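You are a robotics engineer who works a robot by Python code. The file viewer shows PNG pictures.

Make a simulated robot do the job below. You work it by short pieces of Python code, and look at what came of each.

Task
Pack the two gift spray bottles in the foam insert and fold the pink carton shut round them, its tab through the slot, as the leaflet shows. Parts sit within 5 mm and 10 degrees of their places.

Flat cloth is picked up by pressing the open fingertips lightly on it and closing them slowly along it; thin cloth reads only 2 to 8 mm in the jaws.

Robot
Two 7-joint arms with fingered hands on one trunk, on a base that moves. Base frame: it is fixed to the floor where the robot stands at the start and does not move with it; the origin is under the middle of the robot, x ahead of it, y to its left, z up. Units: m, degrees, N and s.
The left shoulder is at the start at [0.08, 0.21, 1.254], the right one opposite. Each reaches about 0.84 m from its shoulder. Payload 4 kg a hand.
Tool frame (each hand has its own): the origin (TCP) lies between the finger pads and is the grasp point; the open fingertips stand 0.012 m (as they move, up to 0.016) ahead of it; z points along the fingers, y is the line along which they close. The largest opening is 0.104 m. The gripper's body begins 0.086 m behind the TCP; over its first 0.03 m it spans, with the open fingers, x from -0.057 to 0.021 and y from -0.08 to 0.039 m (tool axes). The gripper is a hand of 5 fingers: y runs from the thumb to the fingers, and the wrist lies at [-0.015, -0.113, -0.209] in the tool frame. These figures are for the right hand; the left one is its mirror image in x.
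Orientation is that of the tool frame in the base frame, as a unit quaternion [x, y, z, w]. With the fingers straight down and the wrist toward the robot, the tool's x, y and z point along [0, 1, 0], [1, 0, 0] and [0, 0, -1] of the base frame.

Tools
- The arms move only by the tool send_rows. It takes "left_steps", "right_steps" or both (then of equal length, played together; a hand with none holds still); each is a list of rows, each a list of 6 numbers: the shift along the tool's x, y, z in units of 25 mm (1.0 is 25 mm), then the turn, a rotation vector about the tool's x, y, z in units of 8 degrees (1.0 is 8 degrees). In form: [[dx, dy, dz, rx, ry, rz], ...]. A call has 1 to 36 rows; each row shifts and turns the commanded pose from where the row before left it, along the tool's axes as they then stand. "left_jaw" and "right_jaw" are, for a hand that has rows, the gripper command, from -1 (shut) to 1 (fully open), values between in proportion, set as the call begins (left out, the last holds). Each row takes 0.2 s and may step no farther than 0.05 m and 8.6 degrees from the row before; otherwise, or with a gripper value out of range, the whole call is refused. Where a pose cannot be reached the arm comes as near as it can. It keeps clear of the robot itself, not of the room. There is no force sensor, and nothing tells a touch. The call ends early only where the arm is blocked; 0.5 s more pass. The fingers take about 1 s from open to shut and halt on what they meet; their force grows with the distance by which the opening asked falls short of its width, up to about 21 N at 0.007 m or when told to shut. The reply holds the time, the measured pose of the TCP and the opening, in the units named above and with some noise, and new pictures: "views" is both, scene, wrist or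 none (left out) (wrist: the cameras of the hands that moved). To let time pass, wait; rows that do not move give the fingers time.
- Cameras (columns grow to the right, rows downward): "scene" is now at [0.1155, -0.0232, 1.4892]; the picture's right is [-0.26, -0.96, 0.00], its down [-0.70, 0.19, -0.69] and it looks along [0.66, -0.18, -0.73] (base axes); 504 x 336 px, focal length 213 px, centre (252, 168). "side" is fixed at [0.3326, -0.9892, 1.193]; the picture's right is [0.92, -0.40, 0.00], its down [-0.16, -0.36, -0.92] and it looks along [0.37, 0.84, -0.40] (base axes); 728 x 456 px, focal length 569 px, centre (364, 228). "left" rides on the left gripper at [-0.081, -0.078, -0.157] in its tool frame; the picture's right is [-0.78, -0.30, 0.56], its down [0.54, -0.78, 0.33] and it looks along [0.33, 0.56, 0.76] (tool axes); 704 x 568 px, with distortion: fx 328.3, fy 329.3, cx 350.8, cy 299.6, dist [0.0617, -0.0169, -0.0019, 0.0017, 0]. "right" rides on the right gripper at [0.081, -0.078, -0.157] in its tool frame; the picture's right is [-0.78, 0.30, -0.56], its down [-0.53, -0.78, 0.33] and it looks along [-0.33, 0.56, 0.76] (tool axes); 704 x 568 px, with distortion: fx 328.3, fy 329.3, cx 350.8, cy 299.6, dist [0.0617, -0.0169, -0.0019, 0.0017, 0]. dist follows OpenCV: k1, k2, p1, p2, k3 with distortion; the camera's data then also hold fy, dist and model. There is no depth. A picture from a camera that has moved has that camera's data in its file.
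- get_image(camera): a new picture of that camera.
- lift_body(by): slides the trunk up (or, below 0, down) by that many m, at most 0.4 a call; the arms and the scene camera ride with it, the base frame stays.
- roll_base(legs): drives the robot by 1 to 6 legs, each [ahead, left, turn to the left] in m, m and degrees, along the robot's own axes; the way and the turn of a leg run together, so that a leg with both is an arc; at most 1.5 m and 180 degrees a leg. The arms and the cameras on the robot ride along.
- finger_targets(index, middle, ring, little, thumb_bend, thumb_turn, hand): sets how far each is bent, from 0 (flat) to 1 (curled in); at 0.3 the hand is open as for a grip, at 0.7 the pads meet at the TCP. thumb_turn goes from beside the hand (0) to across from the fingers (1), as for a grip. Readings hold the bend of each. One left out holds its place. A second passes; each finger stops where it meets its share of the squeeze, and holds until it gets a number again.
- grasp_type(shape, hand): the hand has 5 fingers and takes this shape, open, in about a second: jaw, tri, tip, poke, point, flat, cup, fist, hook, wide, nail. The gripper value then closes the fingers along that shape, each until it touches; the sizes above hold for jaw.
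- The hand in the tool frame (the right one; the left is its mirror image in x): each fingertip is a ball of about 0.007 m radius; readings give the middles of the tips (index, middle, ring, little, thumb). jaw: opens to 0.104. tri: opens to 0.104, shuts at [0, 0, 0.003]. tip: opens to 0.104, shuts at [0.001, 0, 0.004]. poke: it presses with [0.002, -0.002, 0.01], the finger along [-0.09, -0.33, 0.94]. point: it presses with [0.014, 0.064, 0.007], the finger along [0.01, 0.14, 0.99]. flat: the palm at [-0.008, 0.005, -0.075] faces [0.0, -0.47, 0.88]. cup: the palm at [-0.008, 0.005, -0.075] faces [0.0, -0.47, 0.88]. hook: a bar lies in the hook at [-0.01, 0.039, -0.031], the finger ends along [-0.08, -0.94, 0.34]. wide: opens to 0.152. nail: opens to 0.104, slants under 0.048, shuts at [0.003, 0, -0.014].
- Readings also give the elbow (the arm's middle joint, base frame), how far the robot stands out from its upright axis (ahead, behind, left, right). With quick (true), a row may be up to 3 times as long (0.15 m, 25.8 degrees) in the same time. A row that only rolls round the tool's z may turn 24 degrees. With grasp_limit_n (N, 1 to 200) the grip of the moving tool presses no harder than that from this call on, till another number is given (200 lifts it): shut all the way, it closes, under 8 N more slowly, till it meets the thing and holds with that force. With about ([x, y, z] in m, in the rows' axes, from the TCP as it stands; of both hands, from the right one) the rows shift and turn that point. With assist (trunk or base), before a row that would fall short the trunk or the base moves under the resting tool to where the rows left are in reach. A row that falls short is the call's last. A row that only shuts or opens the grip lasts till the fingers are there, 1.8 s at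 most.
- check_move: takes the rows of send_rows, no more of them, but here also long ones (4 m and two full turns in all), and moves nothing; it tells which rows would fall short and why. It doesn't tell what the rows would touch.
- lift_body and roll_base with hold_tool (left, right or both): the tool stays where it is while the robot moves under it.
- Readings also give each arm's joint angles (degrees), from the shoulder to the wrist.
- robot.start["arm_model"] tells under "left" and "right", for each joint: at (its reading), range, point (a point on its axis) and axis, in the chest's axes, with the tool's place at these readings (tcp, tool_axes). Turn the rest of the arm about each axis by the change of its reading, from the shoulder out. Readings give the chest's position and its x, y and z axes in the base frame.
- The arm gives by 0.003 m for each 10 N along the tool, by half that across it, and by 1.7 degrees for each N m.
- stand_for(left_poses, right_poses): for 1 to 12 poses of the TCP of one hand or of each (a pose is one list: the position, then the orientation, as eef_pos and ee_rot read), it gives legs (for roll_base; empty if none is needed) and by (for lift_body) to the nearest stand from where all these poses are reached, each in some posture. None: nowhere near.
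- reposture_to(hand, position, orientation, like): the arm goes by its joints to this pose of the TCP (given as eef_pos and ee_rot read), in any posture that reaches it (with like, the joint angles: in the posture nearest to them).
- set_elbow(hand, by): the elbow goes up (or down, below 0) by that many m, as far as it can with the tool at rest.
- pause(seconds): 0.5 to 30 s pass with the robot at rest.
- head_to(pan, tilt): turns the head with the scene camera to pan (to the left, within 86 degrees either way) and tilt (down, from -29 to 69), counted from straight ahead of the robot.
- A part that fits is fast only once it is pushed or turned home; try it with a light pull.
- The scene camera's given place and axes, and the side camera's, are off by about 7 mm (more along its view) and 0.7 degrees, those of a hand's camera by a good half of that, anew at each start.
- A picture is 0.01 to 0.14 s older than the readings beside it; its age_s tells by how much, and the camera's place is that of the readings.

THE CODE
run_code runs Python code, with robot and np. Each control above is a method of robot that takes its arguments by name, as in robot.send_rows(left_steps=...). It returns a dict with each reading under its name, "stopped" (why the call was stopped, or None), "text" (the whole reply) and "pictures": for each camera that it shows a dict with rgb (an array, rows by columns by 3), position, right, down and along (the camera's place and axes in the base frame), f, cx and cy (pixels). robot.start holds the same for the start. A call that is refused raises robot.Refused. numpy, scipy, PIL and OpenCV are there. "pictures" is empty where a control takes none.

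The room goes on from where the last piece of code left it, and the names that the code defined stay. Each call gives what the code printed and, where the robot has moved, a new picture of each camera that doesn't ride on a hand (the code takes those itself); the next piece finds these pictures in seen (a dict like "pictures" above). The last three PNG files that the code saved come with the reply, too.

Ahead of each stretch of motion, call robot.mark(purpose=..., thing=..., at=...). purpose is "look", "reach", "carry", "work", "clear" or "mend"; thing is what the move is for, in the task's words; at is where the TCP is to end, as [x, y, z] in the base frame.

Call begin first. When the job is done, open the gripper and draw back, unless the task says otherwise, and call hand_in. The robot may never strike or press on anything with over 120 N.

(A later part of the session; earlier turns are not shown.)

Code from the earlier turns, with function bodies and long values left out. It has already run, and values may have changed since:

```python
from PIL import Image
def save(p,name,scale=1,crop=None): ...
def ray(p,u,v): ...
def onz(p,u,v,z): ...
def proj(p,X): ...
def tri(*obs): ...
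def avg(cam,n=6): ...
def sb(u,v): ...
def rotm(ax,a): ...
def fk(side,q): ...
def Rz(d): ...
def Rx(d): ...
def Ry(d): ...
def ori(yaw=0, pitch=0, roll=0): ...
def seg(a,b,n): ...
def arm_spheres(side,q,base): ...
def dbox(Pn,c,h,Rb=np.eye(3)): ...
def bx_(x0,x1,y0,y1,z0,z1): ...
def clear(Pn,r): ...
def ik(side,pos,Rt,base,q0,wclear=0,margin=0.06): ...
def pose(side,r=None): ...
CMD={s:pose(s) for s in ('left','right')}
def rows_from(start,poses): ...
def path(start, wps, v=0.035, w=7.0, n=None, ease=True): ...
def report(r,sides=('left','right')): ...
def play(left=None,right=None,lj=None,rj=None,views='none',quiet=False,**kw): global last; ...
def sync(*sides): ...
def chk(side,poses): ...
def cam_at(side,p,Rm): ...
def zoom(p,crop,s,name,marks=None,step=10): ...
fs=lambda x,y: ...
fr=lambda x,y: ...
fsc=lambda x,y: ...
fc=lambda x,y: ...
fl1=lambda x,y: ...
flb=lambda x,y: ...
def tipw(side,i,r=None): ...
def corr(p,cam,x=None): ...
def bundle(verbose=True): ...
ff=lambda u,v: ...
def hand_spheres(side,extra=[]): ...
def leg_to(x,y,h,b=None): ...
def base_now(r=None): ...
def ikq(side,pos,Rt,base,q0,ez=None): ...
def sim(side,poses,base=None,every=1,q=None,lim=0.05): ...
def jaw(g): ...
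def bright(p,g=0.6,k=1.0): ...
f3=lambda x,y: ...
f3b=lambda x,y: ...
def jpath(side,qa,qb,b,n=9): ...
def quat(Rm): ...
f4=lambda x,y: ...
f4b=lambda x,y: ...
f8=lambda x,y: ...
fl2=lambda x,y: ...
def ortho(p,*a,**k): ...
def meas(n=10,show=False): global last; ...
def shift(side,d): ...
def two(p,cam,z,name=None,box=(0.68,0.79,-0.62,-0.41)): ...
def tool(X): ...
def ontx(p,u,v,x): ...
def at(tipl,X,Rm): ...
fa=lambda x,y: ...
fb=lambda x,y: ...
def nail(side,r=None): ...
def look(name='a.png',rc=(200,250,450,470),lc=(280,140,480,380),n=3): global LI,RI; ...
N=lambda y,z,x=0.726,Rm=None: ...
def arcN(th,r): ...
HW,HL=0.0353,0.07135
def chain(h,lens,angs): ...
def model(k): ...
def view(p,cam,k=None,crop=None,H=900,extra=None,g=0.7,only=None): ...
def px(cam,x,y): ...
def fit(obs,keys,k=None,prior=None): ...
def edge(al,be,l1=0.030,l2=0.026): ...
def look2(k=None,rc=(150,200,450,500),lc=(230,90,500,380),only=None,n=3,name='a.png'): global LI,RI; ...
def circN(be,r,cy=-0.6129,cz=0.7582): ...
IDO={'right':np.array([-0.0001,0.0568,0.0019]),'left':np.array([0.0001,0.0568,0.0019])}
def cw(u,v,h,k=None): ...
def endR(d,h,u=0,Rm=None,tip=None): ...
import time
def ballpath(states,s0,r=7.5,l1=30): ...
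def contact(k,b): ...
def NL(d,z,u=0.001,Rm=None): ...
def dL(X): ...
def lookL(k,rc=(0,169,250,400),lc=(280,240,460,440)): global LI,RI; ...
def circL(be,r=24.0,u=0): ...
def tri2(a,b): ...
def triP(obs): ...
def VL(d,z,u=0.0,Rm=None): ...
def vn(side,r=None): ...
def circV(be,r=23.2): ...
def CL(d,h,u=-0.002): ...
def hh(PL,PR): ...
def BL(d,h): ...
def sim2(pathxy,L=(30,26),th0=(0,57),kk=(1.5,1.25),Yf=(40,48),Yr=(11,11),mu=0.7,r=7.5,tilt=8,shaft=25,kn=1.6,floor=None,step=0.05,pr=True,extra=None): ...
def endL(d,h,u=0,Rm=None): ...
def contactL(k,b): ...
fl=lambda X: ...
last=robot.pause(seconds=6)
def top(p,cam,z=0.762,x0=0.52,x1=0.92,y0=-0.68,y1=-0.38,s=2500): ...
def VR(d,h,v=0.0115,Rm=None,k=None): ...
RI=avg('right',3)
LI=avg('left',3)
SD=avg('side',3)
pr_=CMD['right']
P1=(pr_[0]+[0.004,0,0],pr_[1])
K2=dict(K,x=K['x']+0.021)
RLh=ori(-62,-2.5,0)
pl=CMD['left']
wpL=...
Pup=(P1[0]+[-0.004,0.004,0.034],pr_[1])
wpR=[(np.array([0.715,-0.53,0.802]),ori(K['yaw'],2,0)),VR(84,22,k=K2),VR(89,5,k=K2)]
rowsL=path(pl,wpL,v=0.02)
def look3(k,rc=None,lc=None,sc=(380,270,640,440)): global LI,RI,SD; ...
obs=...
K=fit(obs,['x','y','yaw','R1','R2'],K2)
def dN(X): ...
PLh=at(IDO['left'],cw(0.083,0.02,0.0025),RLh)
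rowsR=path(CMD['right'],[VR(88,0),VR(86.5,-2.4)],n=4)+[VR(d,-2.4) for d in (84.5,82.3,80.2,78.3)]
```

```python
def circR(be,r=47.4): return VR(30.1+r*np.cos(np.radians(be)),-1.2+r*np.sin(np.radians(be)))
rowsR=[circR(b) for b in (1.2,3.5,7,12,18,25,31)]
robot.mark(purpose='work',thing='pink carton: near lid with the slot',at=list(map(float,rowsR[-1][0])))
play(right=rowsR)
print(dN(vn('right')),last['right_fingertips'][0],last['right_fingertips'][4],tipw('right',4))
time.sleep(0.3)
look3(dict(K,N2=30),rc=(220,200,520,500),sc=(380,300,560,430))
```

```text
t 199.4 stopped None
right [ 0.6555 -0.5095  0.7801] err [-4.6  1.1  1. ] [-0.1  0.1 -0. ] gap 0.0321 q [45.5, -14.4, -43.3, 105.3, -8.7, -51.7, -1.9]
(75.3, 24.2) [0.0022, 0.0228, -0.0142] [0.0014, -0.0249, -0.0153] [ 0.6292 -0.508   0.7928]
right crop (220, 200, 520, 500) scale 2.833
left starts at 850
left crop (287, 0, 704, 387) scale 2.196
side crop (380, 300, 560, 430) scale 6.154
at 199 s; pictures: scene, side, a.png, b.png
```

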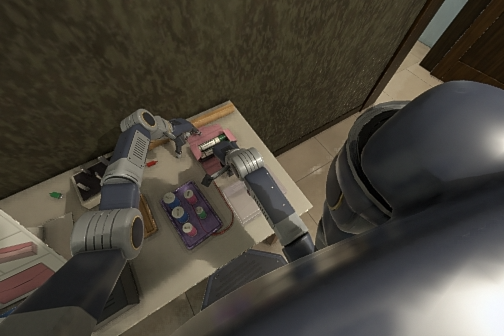

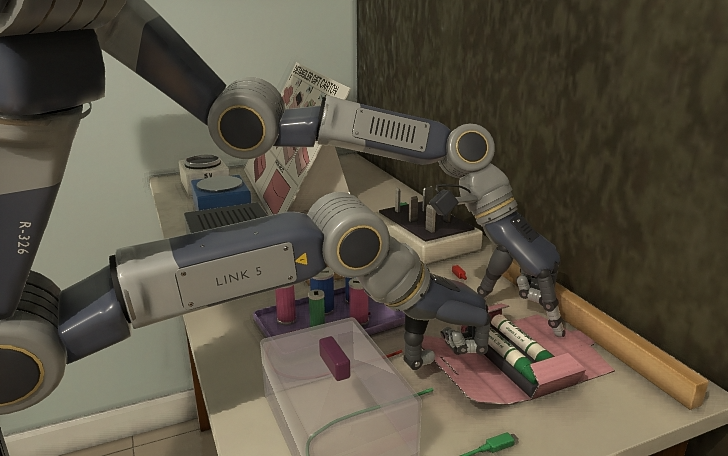

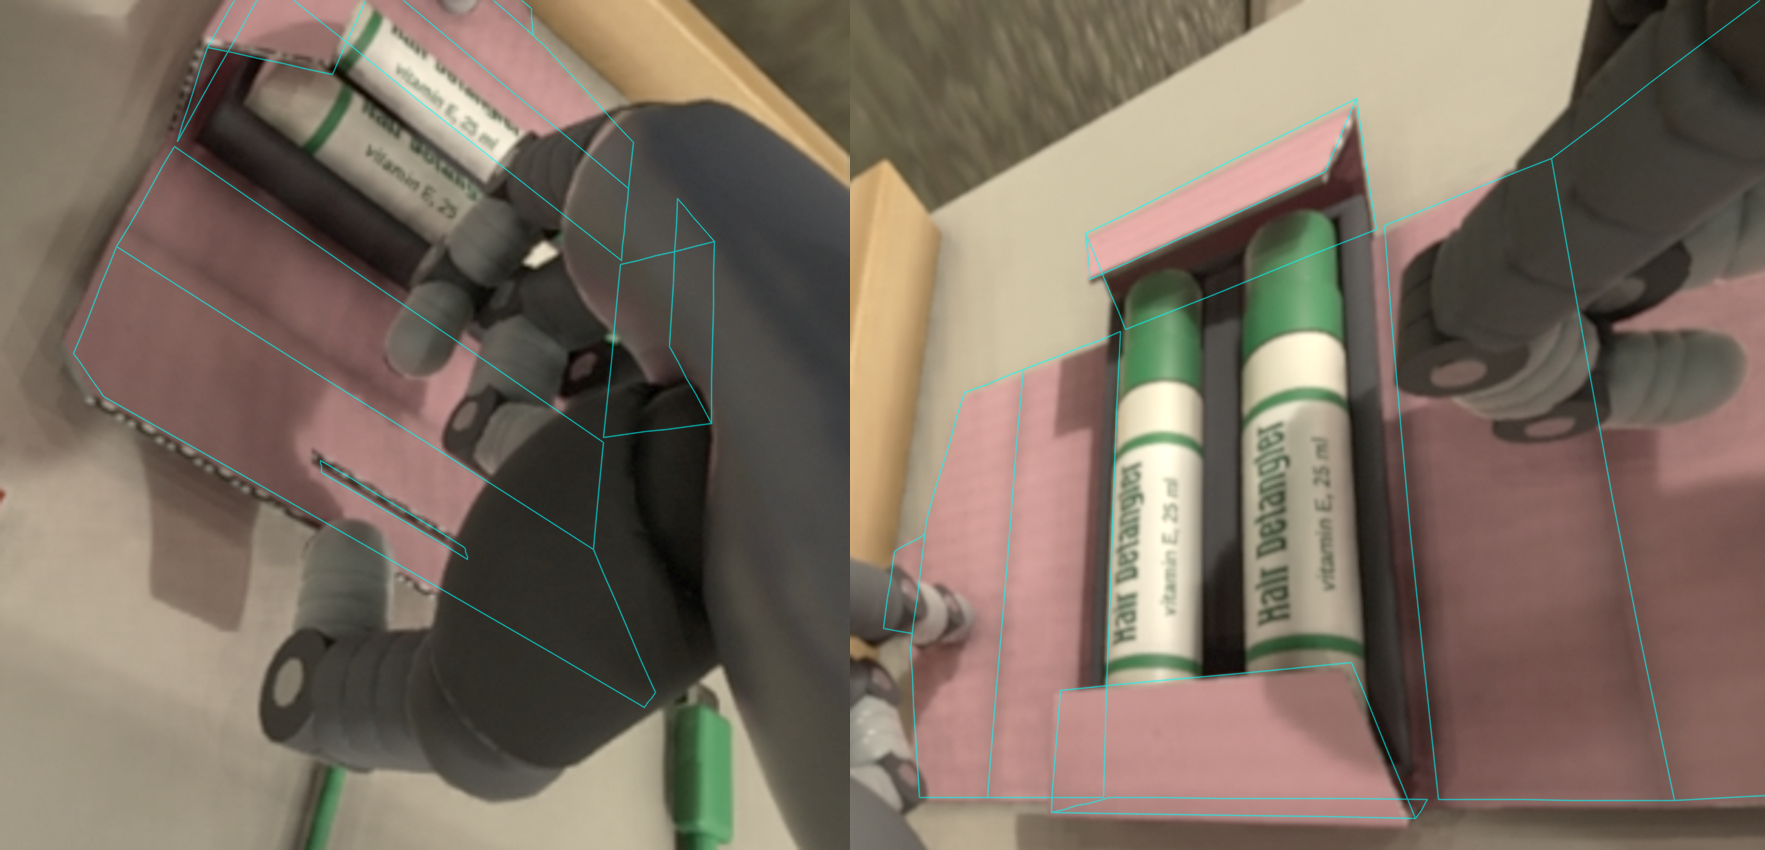

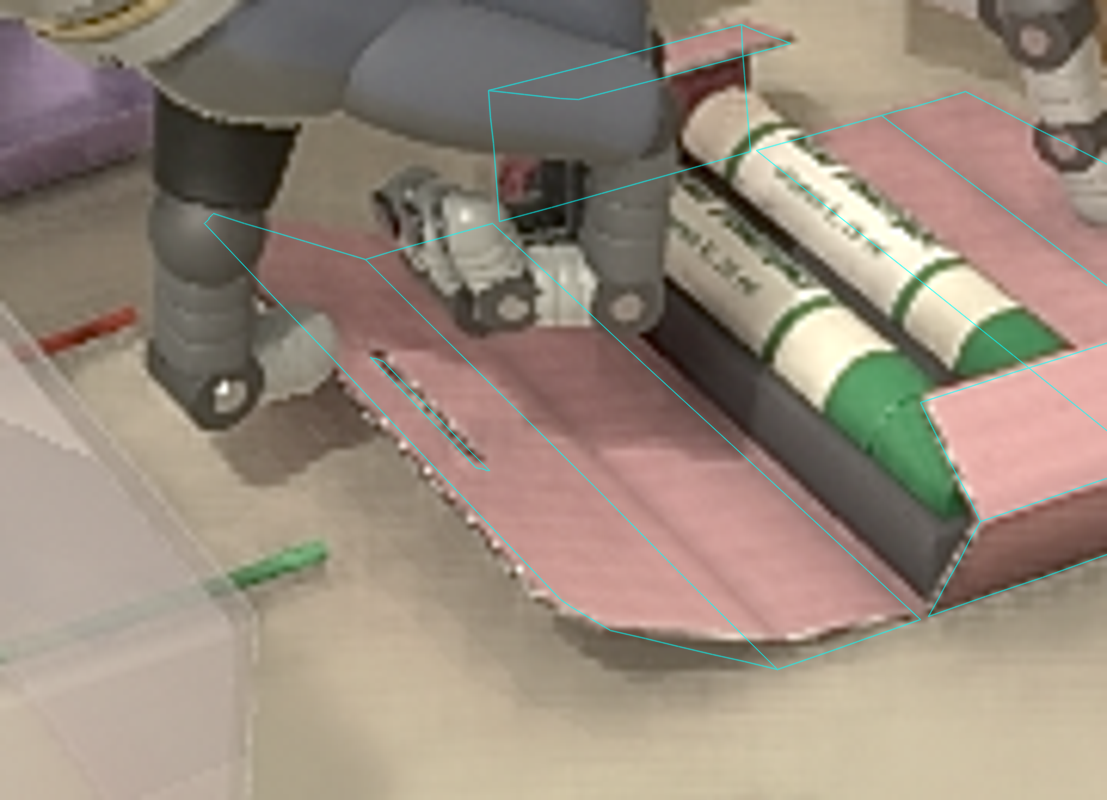

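```python
rowsR=[circR(b,r) for b,r in ((37,47.6),(45,47.8),(54,47.6),(64,47.2),(75,46.8),(86,46.5),(97,46.4),(106,46.4))]
robot.mark(purpose='work',thing='pink carton: near lid with the slot',at=list(map(float,rowsR[-1][0])))
play(right=rowsR)
print(dN(vn('right')),last['right_fingertips'][0],last['right_fingertips'][4],tipw('right',4))
time.sleep(0.3)
look3(dict(K,N2=103),rc=(220,230,560,540),sc=(400,290,600,430))
```

```text
t 201.6 stopped None
right [ 0.7143 -0.5112  0.8043] err [ 0.8 -0.6  5. ] [-0.2 -0.2 -0.1] gap 0.0307 q [42.8, 3.4, -50.4, 99.8, -5.8, -59.3, 11.9]
(16.5, 48.3) [0.0022, 0.0228, -0.0142] [0.0005, -0.0215, -0.0161] [ 0.6912 -0.5105  0.818 ]
right crop (220, 230, 560, 540) scale 2.742
left starts at 932
left crop (291, 0, 686, 394) scale 2.157
side crop (400, 290, 600, 430) scale 5.714
at 202 s; pictures: scene, side, a.png, b.png
```

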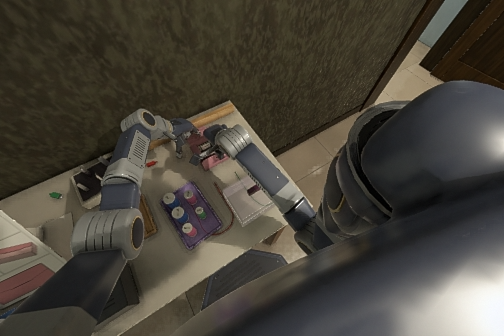

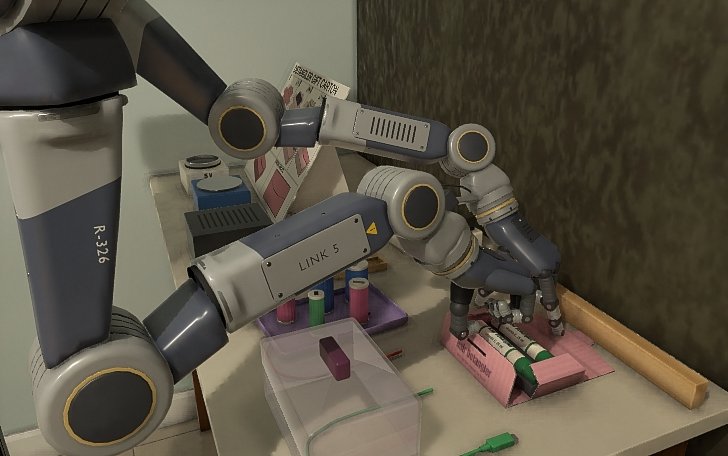

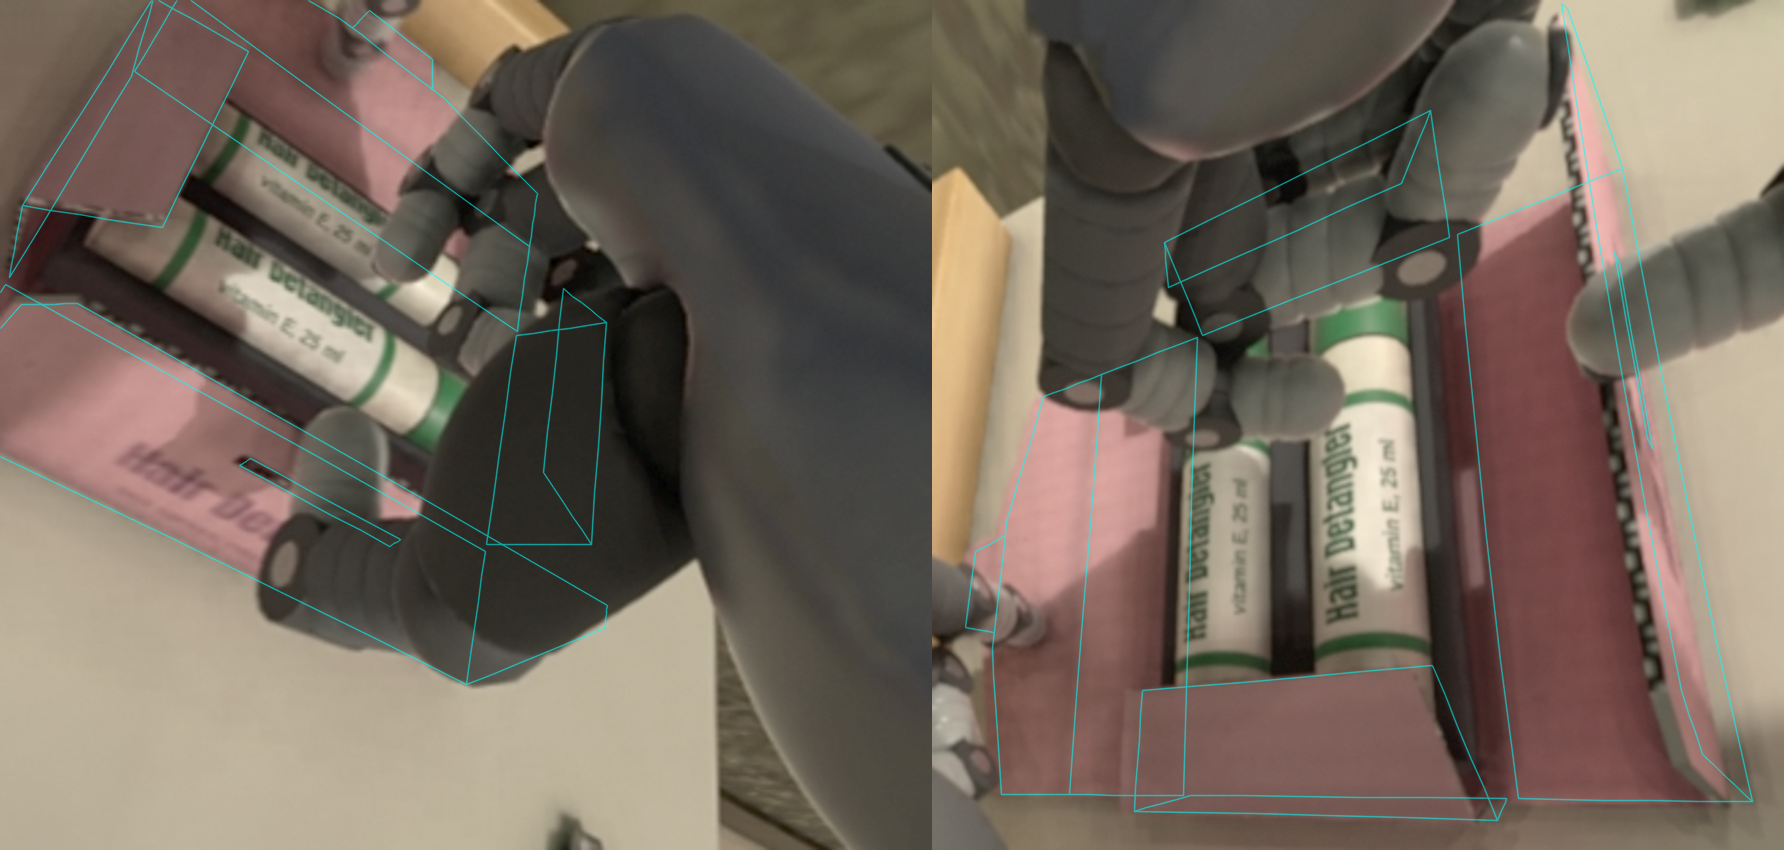

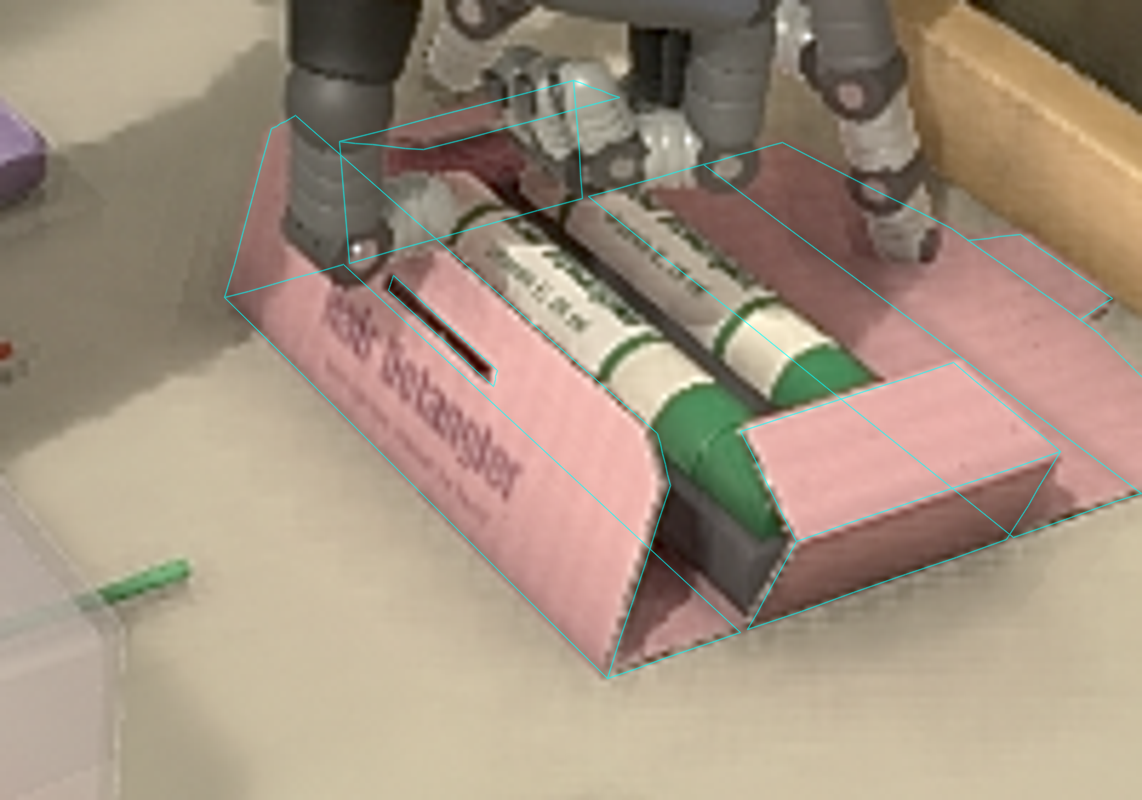

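```python
def ballpath2(states,s0,r,l1):
    return ballpath(states,s0,r,l1)
st=[(0,72),(8,90),(25,96),(48,97),(68,96),(84,92),(94,87)]
bp=ballpath(st,33,8.9,32.4);print(bp.round(1))
flN=lambda X: 31 if X[0]<-8 else 0
for kw_,mu in ((5,0.5),(5,0.8),(7,0.5),(7,0.8)):
    print(kw_,mu,[(lambda r:(r[0].tolist(),float(r[2])))(sim2(np.vstack([[60,28],bp[:n_]])+[dx,dz],L=(32.4,51),th0=(0,72),kk=(kw_,5),Yf=(33,33),r=8.9,shaft=0,kn=2.5,mu=mu,step=0.2,pr=False,floor=flN)) for n_,dx,dz in ((4,0,0),(4,-2,-2),(7,0,0),(7,-2,-2))])
THO={'right':np.array([0.0002,-0.0598,0.0022])}
def TR(d,h,pt,v=-0.02): return at(THO['right'],cw(-HW-d*1e-3,v,h*1e-3),ori(K['yaw'],pt,0))
RLg=ori(-90,-1.5,0)
PLg=at(IDO['left'],cw(0.001,0.036,0.020),RLg)
for (d,h),pt in zip(bp,(18,18,15,10,5,2,2)):
    P=TR(d,h,pt);print(hh(PLg,P)[0],end=' ');sim('right',[P],None,1,lim=0.03)
sim('left',[PLg],None,1,lim=0.03)
```

```text
[[ 51.1  28.6]
 [ 36.9  34.4]
 [ 23.9  40. ]
 [  9.   43.8]
 [ -3.4  43.8]
 [-12.8  42.3]
 [-18.5  40.9]]
5 0.5 [([45.0, 95.0], 5.2), ([52.0, 95.0], 6.3), ([82.0, 94.0], 5.5), ([90.0, 91.0], 6.5)]
5 0.8 [([45.0, 95.0], 5.2), ([50.0, 96.0], 6.3), ([90.0, 87.0], 5.5), ([97.0, 84.0], 6.6)]
7 0.5 [([29.0, 107.0], 5.8), ([26.0, 114.0], 6.7), ([0.0, 101.0], 5.8), ([0.0, 104.0], 6.7)]
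7 0.8 [([39.0, 100.0], 6.3), ([48.0, 98.0], 7.3), ([75.0, 99.0], 6.6), ([85.0, 95.0], 7.5)]
0.0624 0 [ 0.7192 -0.5411  0.8098] [ 45.  -8. -40. 101.  -0. -41.  -5.] elb [ 0.25 -0.54  0.92] 0.0 0.0 {}
0.0604 0 [ 0.7333 -0.5411  0.8156] [ 46.  -4. -44. 100.  -1. -42.  -1.] elb [ 0.27 -0.55  0.92] 0.0 0.0 {}
0.061 0 [ 0.7473 -0.5411  0.8182] [ 46.   3. -48.  98.  -2. -48.   5.] elb [ 0.29 -0.58  0.92] 0.0 0.0 {}
0.0593 0 [ 0.7635 -0.5411  0.8169] [ 42.  13. -49.  93.   1. -55.  12.] elb [ 0.33 -0.61  0.92] 0.0 0.0 {}
0.0589 0 [ 0.7768 -0.5411  0.8118] [ 37.  20. -47.  88.   5. -60.  15.] elb [ 0.36 -0.63  0.93] 0.0 0.0 {}
0.053 0 [ 0.7865 -0.5411  0.8072] [ 34.  24. -46.  83.   7. -63.  16.] elb [ 0.38 -0.63  0.94] 0.0 0.0 {}
0.049 0 [ 0.7922 -0.5411  0.8058] [ 33.  25. -46.  82.   8. -62.  16.] elb [ 0.39 -0.64  0.94] 0.0 0.0 {}
0 [ 0.7573 -0.427   0.7843] [-19.  50. -10.  33.  43. -71. -76.] elb [ 0.5  -0.2   1.01] 0.0 0.0 {}
at 202 s; pictures: none, as the robot has not moved
```

```python
wp1=[circR(97,49.5),circR(87,54),VR(48,57,v=0.0),VR(60,58,v=-0.012)]
r1=path(CMD['right'],wp1,v=0.012)
robot.mark(purpose='clear',thing='pink carton: near lid with the slot',at=list(map(float,wp1[-1][0])))
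pl=CMD['left']
wl1=[(pl[0]+[0,0.002,0.03],pl[1])]
play(right=r1,left=[pl]*(len(r1)-3)+path(pl,wl1,n=3))
wp2=[TR(82,46,14),TR(66,27,18)]
r2=path(CMD['right'],wp2,v=0.012,w=4)
wl2=[at(IDO['left'],cw(0.04,0.03,0.045),ori(-78,-2,0)),at(IDO['left'],cw(0.002,0.036,0.038),RLg),PLg]
l2=path(CMD['left'],wl2,v=0.015,w=6)
print(len(r2),len(l2),[round(float(hh(a,b)[0]),3) for a,b in zip(l2,r2+[r2[-1]]*9)])
robot.mark(purpose='reach',thing='pink carton: near wall',at=list(map(float,wp2[-1][0])))
play(right=r2,left=l2,rj=1.0)
last=robot.finger_targets(index=0.3,thumb_bend=0.3,hand='right')
print(last['right_fingertips'][0],last['right_fingertips'][4],dN(tipw('right',4)),tipw('left',0))
time.sleep(0.3)
look3(dict(K,N2=72),sc=(400,290,600,430))
```

```text
t 204.6 stopped None
left [ 0.812  -0.4449  0.7985] err [ 0.7 -0.4  0.7] [-0.1 -0.2 -0.1] gap 0.1004 q [-21.8, 54.0, -9.5, 30.1, 32.0, -57.2, -46.1]
right [ 0.6702 -0.5347  0.8124] err [-0.6 -0.6 -1.5] [-0.1 -0.1  0. ] gap 0.0324 q [46.6, -8.9, -42.9, 109.4, -3.9, -59.5, -3.4]
6 8 [0.084, 0.086, 0.077, 0.07, 0.067, 0.066, 0.064, 0.063]
t 206.7 stopped None
left [ 0.7566 -0.4273  0.7863] err [-0.7 -0.3  2. ] [-0.5 -0.2 -0. ] gap 0.0997 q [-18.8, 50.2, -9.5, 34.1, 42.1, -72.0, -75.4]
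right [ 0.7035 -0.5416  0.8085] err [-0.7 -0.5  0.3] [ 0.3  0.2 -0.1] gap 0.104 q [49.2, -12.1, -40.8, 104.1, 1.6, -40.4, -11.4]
[0.0048, 0.0521, 0.004] [0.0003, -0.0608, 0.0007] (67.8, 28.3) [ 0.7515 -0.4824  0.7831]
right crop (117, 195, 418, 480) scale 2.982
left starts at 897
left crop (224, 68, 483, 414) scale 2.457
side crop (400, 290, 600, 430) scale 5.714
at 208 s; pictures: scene, side, a.png, b.png
```

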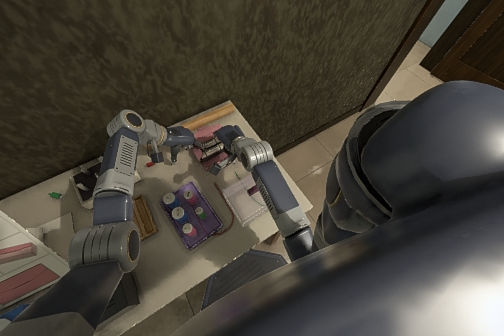

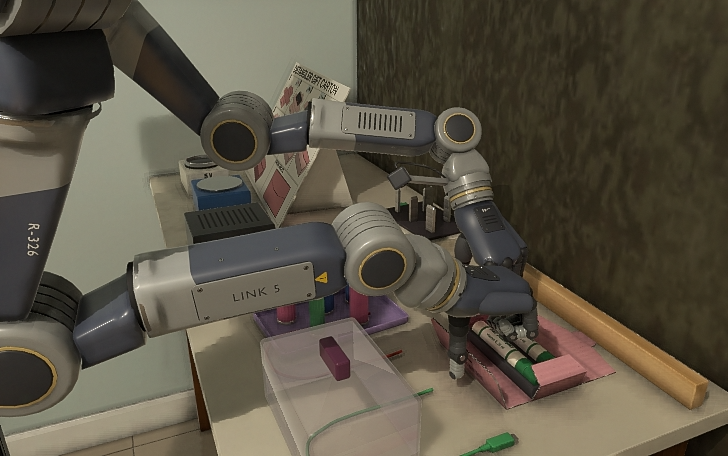

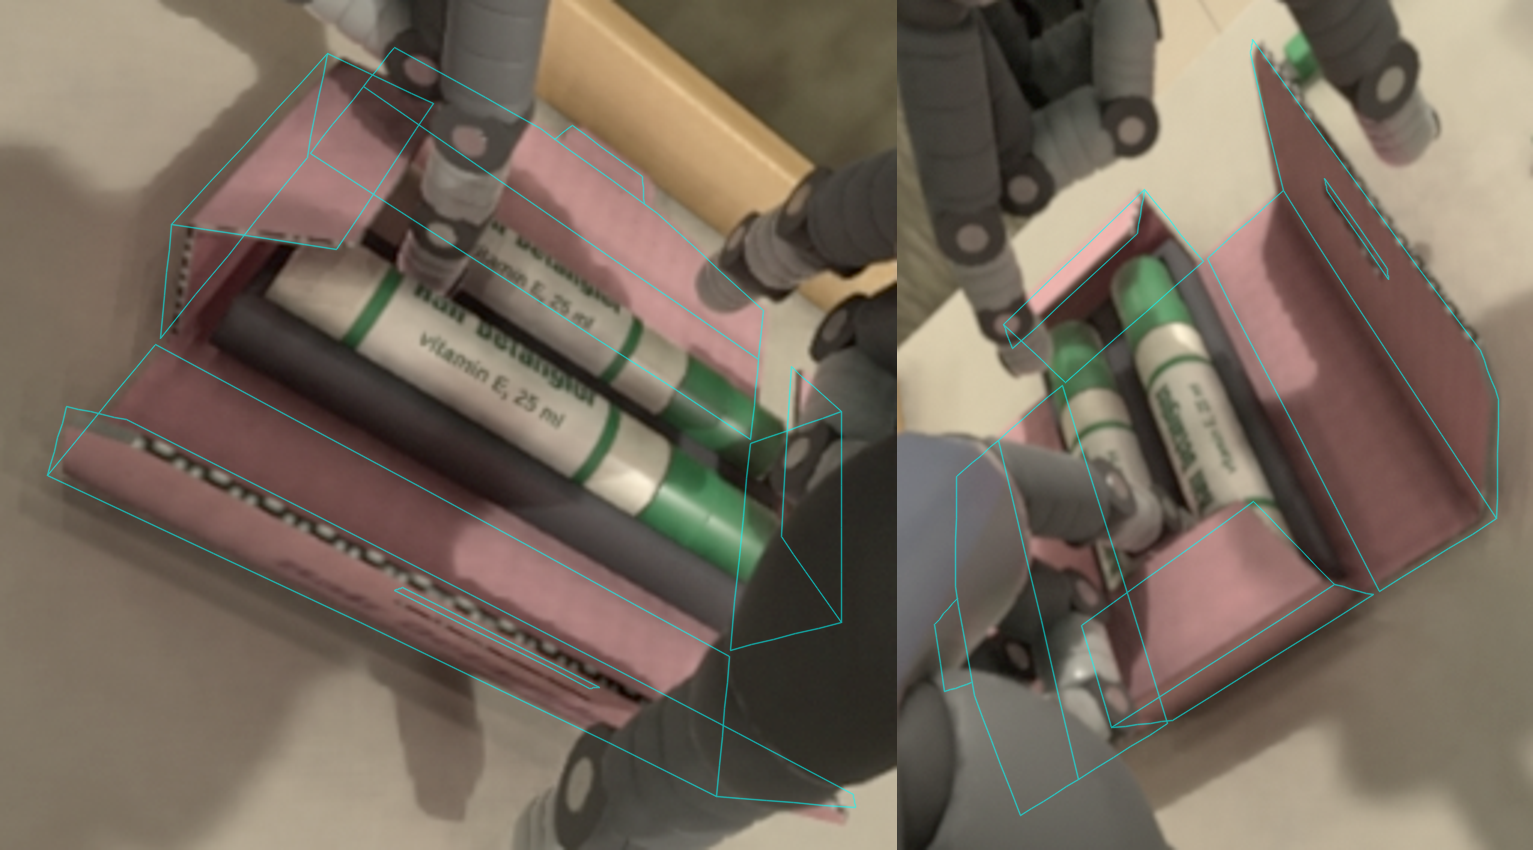

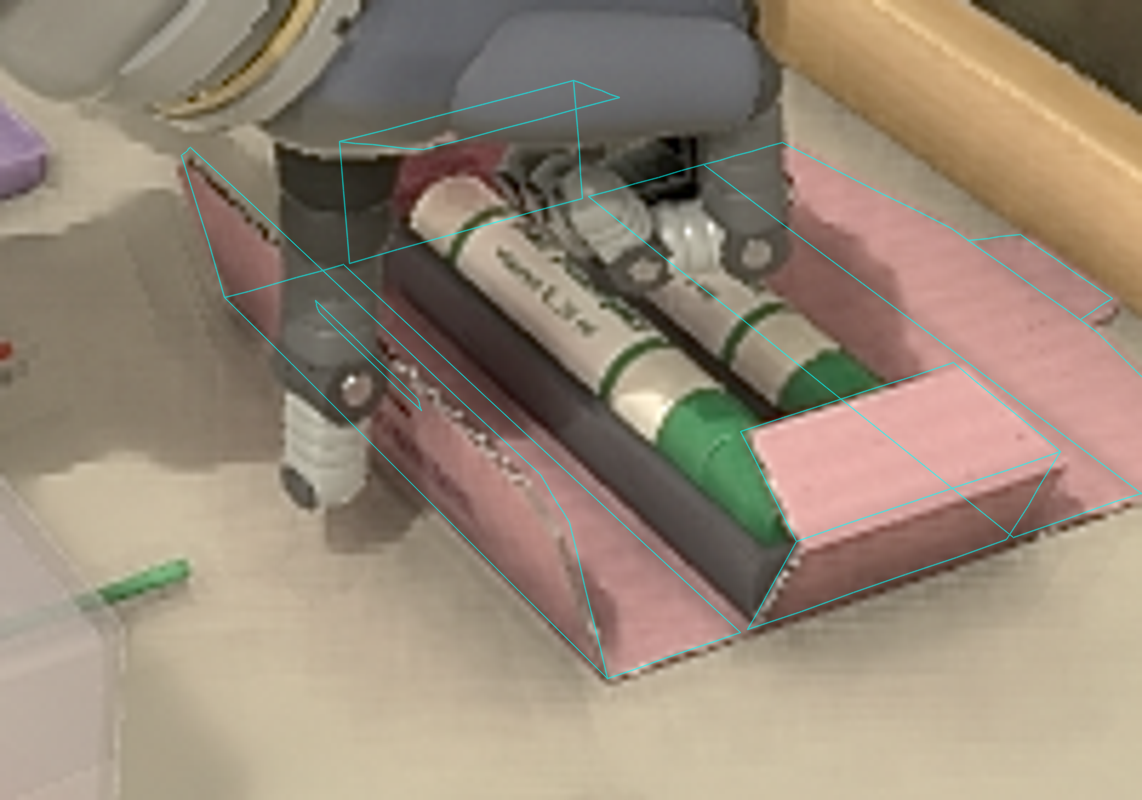

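```python
obs=[('N1r',px('side',609,681)),('N2r',px('side',562,535)),('N3r',px('side',525,483)),('R0n',px('side',751,631)),('N1l',px('right',64,470)),('N3l',px('right',135,441)),('N2l',px('right',68,427)),('N1r',px('left',385,194)),('N1l',px('left',597,514))]
K=fit(obs,['x','y','yaw','N2'],dict(K,N2=70))
st=[(0,K['N2']),(8,90),(25,96),(46,97),(68,96),(84,92),(94,87)]
bp=ballpath(st,30,8.9,32.4)+[-1.5,-1.2];print(bp.round(1))
wp=[TR(54,bp[0][1],18),TR(*bp[1],18),TR(*bp[2],15),TR(*bp[3],10)]
rowsR=path(CMD['right'],wp,v=0.007,w=3)
robot.mark(purpose='work',thing='pink carton: near wall',at=list(map(float,wp[-1][0])))
pl=CMD['left']
play(right=rowsR,left=path(pl,[(pl[0]+[0,0,-0.003],pl[1])],n=2))
print(last['right_fingertips'][4],dN(tipw('right',4)),tipw('left',0))
time.sleep(0.3)
look3(dict(K,N1=46,N2=97),sc=(400,290,600,430))
```

```text
{'x': 0.75, 'y': -0.5229, 'yaw': -0.2184, 'N2': 68.5708} res px [ 0.9  0.4  0.5 -0.3  1.6  0.8  0.7  0.6 -0.9  1.9 -2.5 -0.1  0.7 -1.  -0.8 -2.4 -2.1  0.4]
[[ 50.1  23.5]
 [ 35.9  29.7]
 [ 24.2  35.8]
 [ 11.6  40.3]
 [ -1.5  41.6]
 [-10.8  40.8]
 [-16.4  39.8]]
t 210.5 stopped None
left [ 0.7586 -0.4277  0.7849] err [ 1.3 -0.7  3.6] [-0.8 -0.2  0.1] gap 0.1026 q [-18.8, 50.4, -9.3, 33.2, 42.5, -71.5, -76.2]
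right [ 0.7604 -0.5442  0.814 ] err [-1.1 -1.   0.5] [-0.1 -0.1 -0. ] gap 0.1039 q [43.0, 11.4, -48.3, 94.0, 0.7, -54.8, 10.6]
[-0.0013, -0.0605, 0.0007] (13.6, 42.1) [ 0.7506 -0.4856  0.7807]
right crop (58, 218, 416, 552) scale 2.545
left starts at 911
left crop (223, 118, 450, 413) scale 2.881
side crop (400, 290, 600, 430) scale 5.714
at 211 s; pictures: scene, side, a.png, b.png
```

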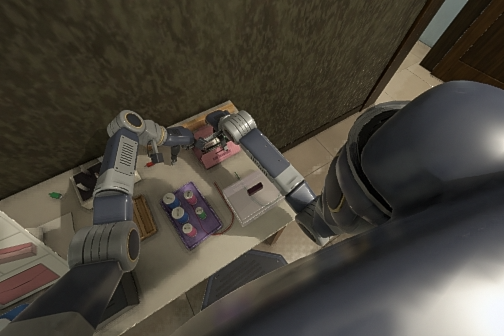

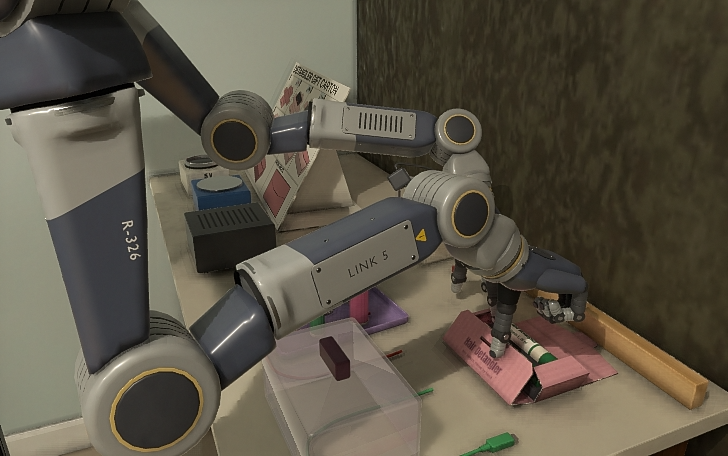

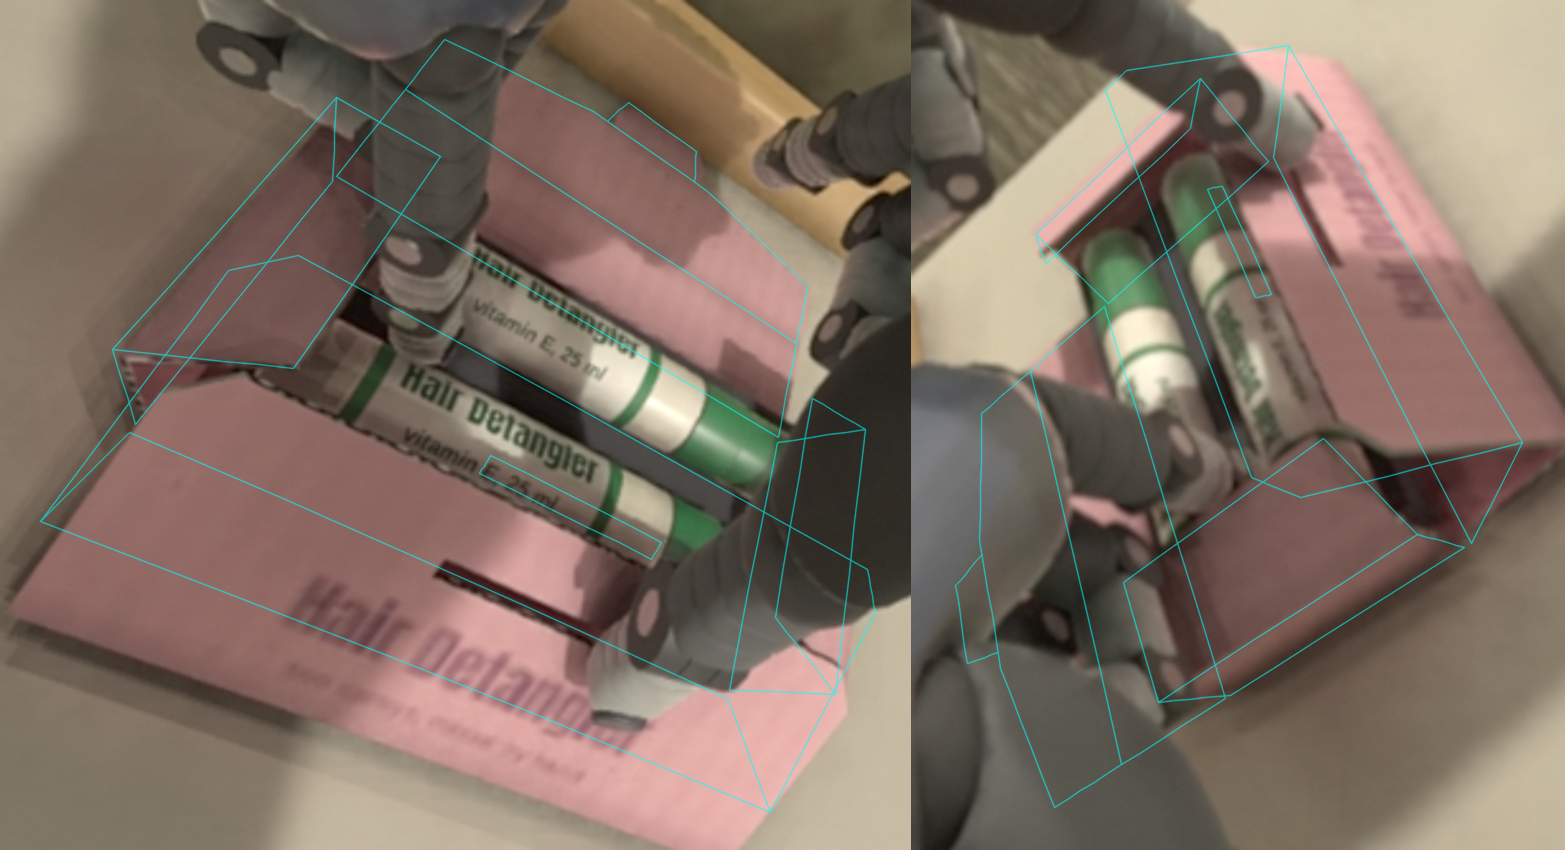

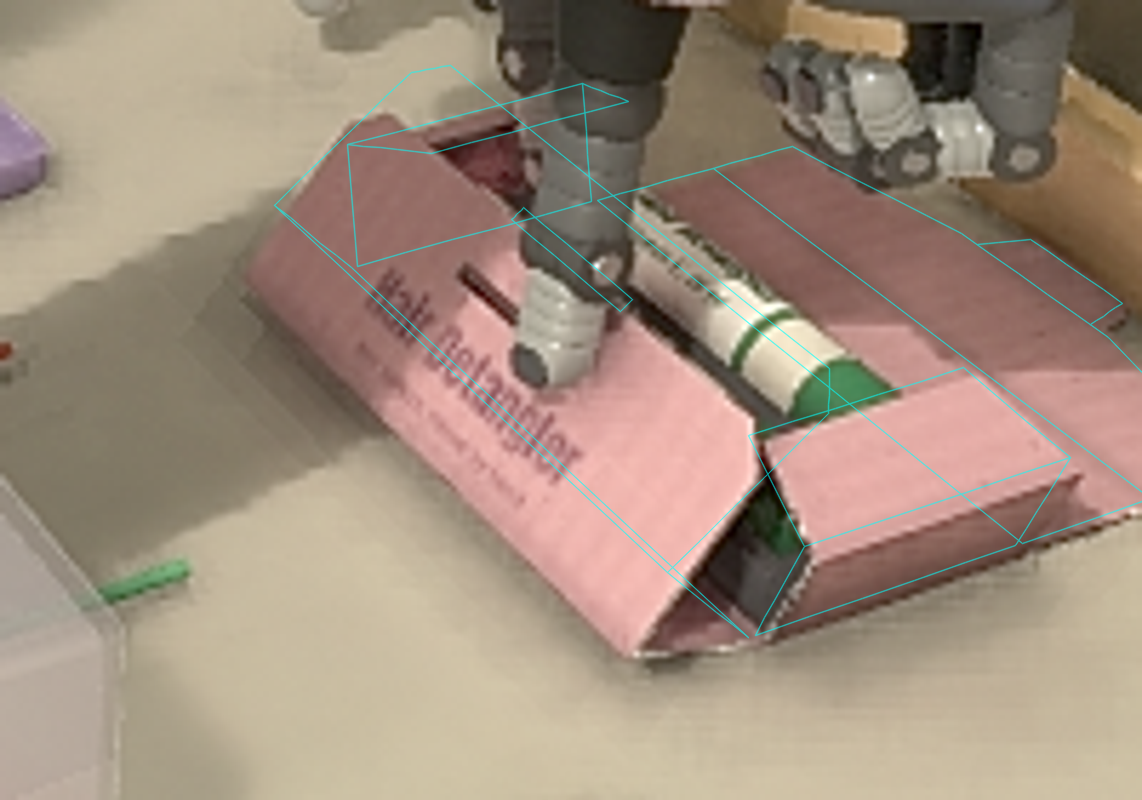

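```python
obs=[('N1r',px('side',631,657)),('N2r',px('side',756,462)),('N3r',px('side',753,418)),('N1l',px('side',245,275)),('N2l',px('side',350,122)),('R0n',px('side',768,642)),('R1n',px('side',812,558)),('R2n',px('side',770,450)),('R1f',px('side',1081,478)),
('N1l',px('right',8,606)),('N2l',px('right',165,390)),('N3l',px('right',248,376)),('F2l',px('right',446,42)),('N1r',px('left',428,62)),('N2l',px('left',478,453))]
k=fit(obs,['x','y','yaw','N1','N2','R1','R2'],dict(K,N1=12,N2=113));K=k
def contactN(k,b):
    d,h=dN(b)
    a,f=np.radians(k['N1']),np.radians(k['N1']+k['N2']);v=np.array([d-32.4*np.cos(a),h-32.4*np.sin(a)])
    return d,h,round(v@[np.cos(f),np.sin(f)],1),round(v@[np.sin(f),-np.cos(f)],1)
print(contactN(K,tipw('right',4)))
for kw_,mu in ((5,0.3),(5,0.4),(7,0.3),(7,0.5),(10,0.5),(10,0.8),(15,0.8)):
    print(kw_,mu,sim2(np.vstack([[60,24],bp[:4]])+[1.5,1.5],L=(32.4,51),th0=(0,68.5),kk=(kw_,5),Yf=(33,33),r=8.9,shaft=0,kn=2.5,mu=mu,step=0.2,pr=False,floor=flN))
look3(K,sc=(400,290,600,430))
```

```text
{'x': 0.7504, 'y': -0.5258, 'yaw': 0.0221, 'N1': 13.6214, 'N2': 113.9531, 'R1': 68.8447, 'R2': 94.5368} res px [ 0.7  0.4  1.7  2.2  1.7  1.2 -0.1  0.6  0.5 -0.1 -0.   0.1  1.7  0.4 -0.9 -0.4  1.1 -1.5  0.3  0.8  0.2 -1.7 -4.2 -1.9  2.4  0.6  0.  -1.5  0.3
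 -2.5]
(14.1, 42.1, np.float64(37.9), np.float64(7.2))
5 0.3 (array([38., 97.]), array([ 5., 68.]), np.float64(6.0))
5 0.4 (array([45., 91.]), array([12., 68.]), np.float64(5.8))
7 0.3 (array([ 25., 107.]), array([ 0., 74.]), np.float64(6.2))
7 0.5 (array([ 32., 102.]), array([ 0., 69.]), np.float64(6.7))
10 0.5 (array([ 19., 112.]), array([ 0., 79.]), np.float64(6.5))
10 0.8 (array([ 26., 106.]), array([ 0., 73.]), np.float64(7.6))
15 0.8 (array([ 14., 115.]), array([ 0., 82.]), np.float64(7.3))
right crop (46, 220, 416, 568) scale 2.443
left starts at 903
left crop (222, 116, 471, 410) scale 2.891
side crop (400, 290, 600, 430) scale 5.714
at 211 s; pictures: a.png, b.png
```

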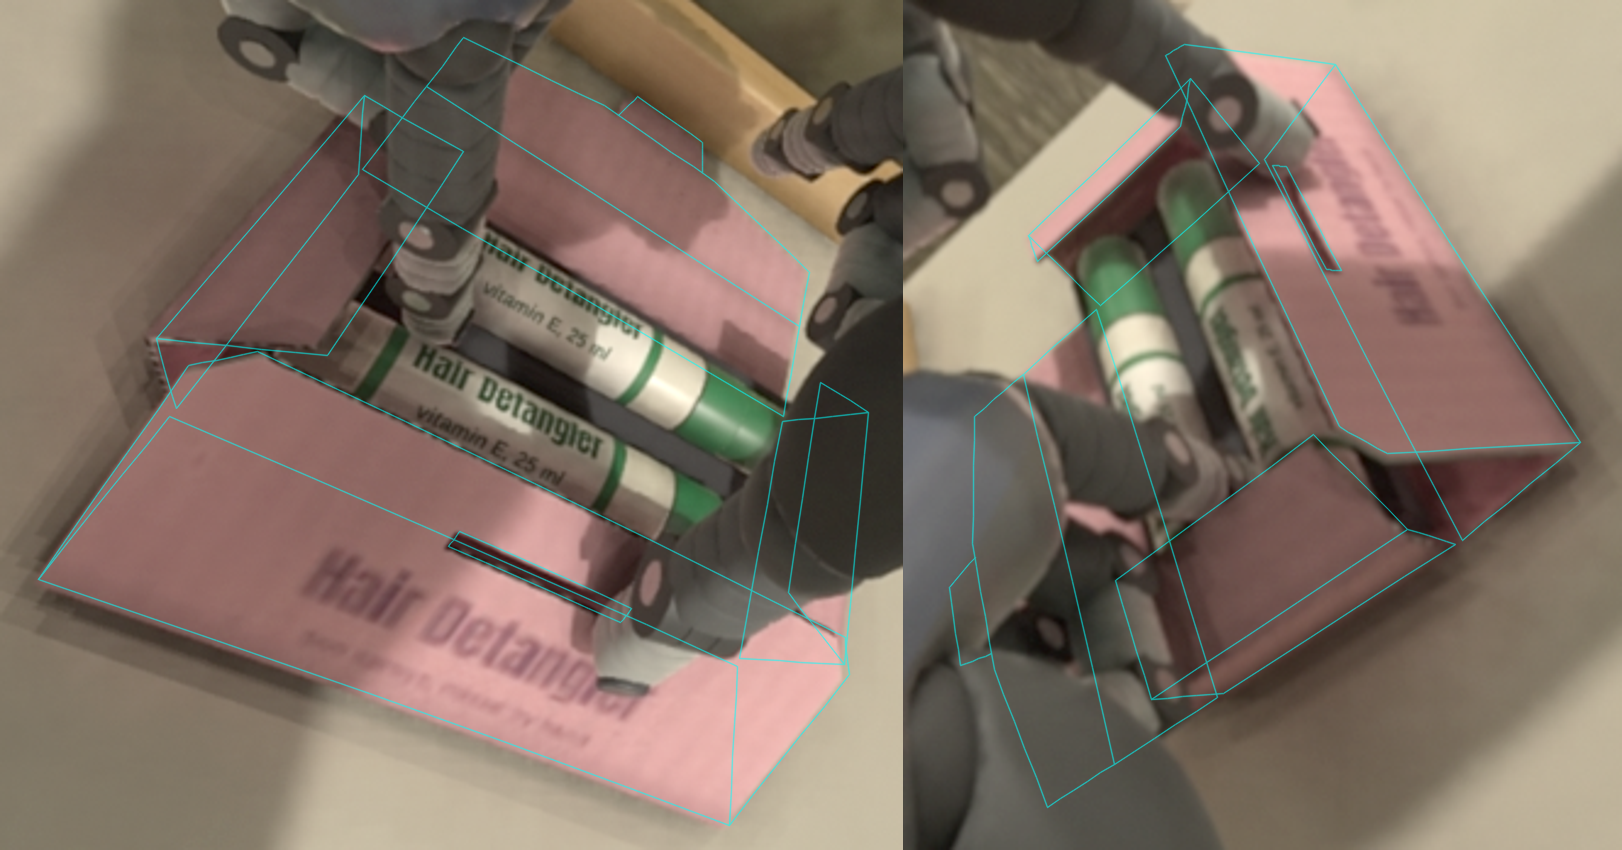

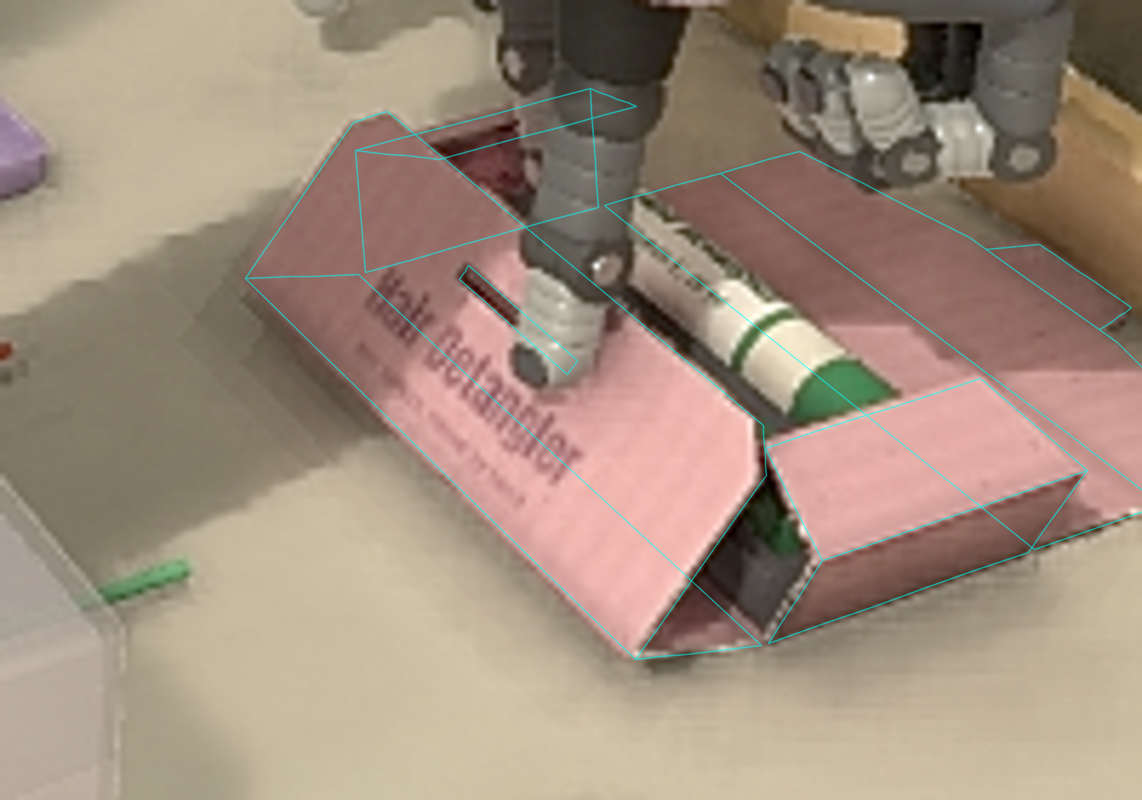

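```python
P=TR(8.8,35.7,10)
robot.mark(purpose='work',thing='pink carton: near lid with the slot',at=list(map(float,P[0])))
play(right=path(CMD['right'],[P],n=3)+[P]*5)
print(dN(tipw('right',4)))
SD=avg('side',3);Image.fromarray(view(SD,'side',dict(K,N1=9,N2=126),(400,290,600,430),H=600)).save('c.png')
wp=[TR(24,44,10),TR(52,42,10),TR(88,24,10)]
robot.mark(purpose='reach',thing='pink carton: near lid with the slot',at=list(map(float,wp[-1][0])))
play(right=path(P,wp,v=0.015))
print(dN(tipw('right',4)),dN(tipw('right',0)))
time.sleep(0.3)
look3(dict(K,N1=0,N2=95),sc=(400,290,600,430))
```

```text
t 212.7 stopped None
right [ 0.764  -0.5465  0.8084] err [-0.8 -0.5 -0.5] [0.1 0.  0.1] gap 0.1028 q [43.0, 12.2, -48.1, 92.3, 1.9, -53.9, 9.9]
(9.3, 35.6)
side crop (400, 290, 600, 430) scale 4.286
t 215.0 stopped None
right [ 0.6838 -0.5464  0.7962] err [-1.8 -0.4 -1. ] [ 0.1 -0.1  0.2] gap 0.0981 q [52.2, -10.7, -43.3, 105.0, 0.6, -50.5, -10.8]
(84.5, 23.6) (-25.9, 43.0)
right crop (157, 157, 437, 434) scale 3.069
left starts at 859
left crop (219, 91, 473, 414) scale 2.632
side crop (400, 290, 600, 430) scale 5.714
at 215 s; pictures: scene, side, c.png, a.png, b.png
```

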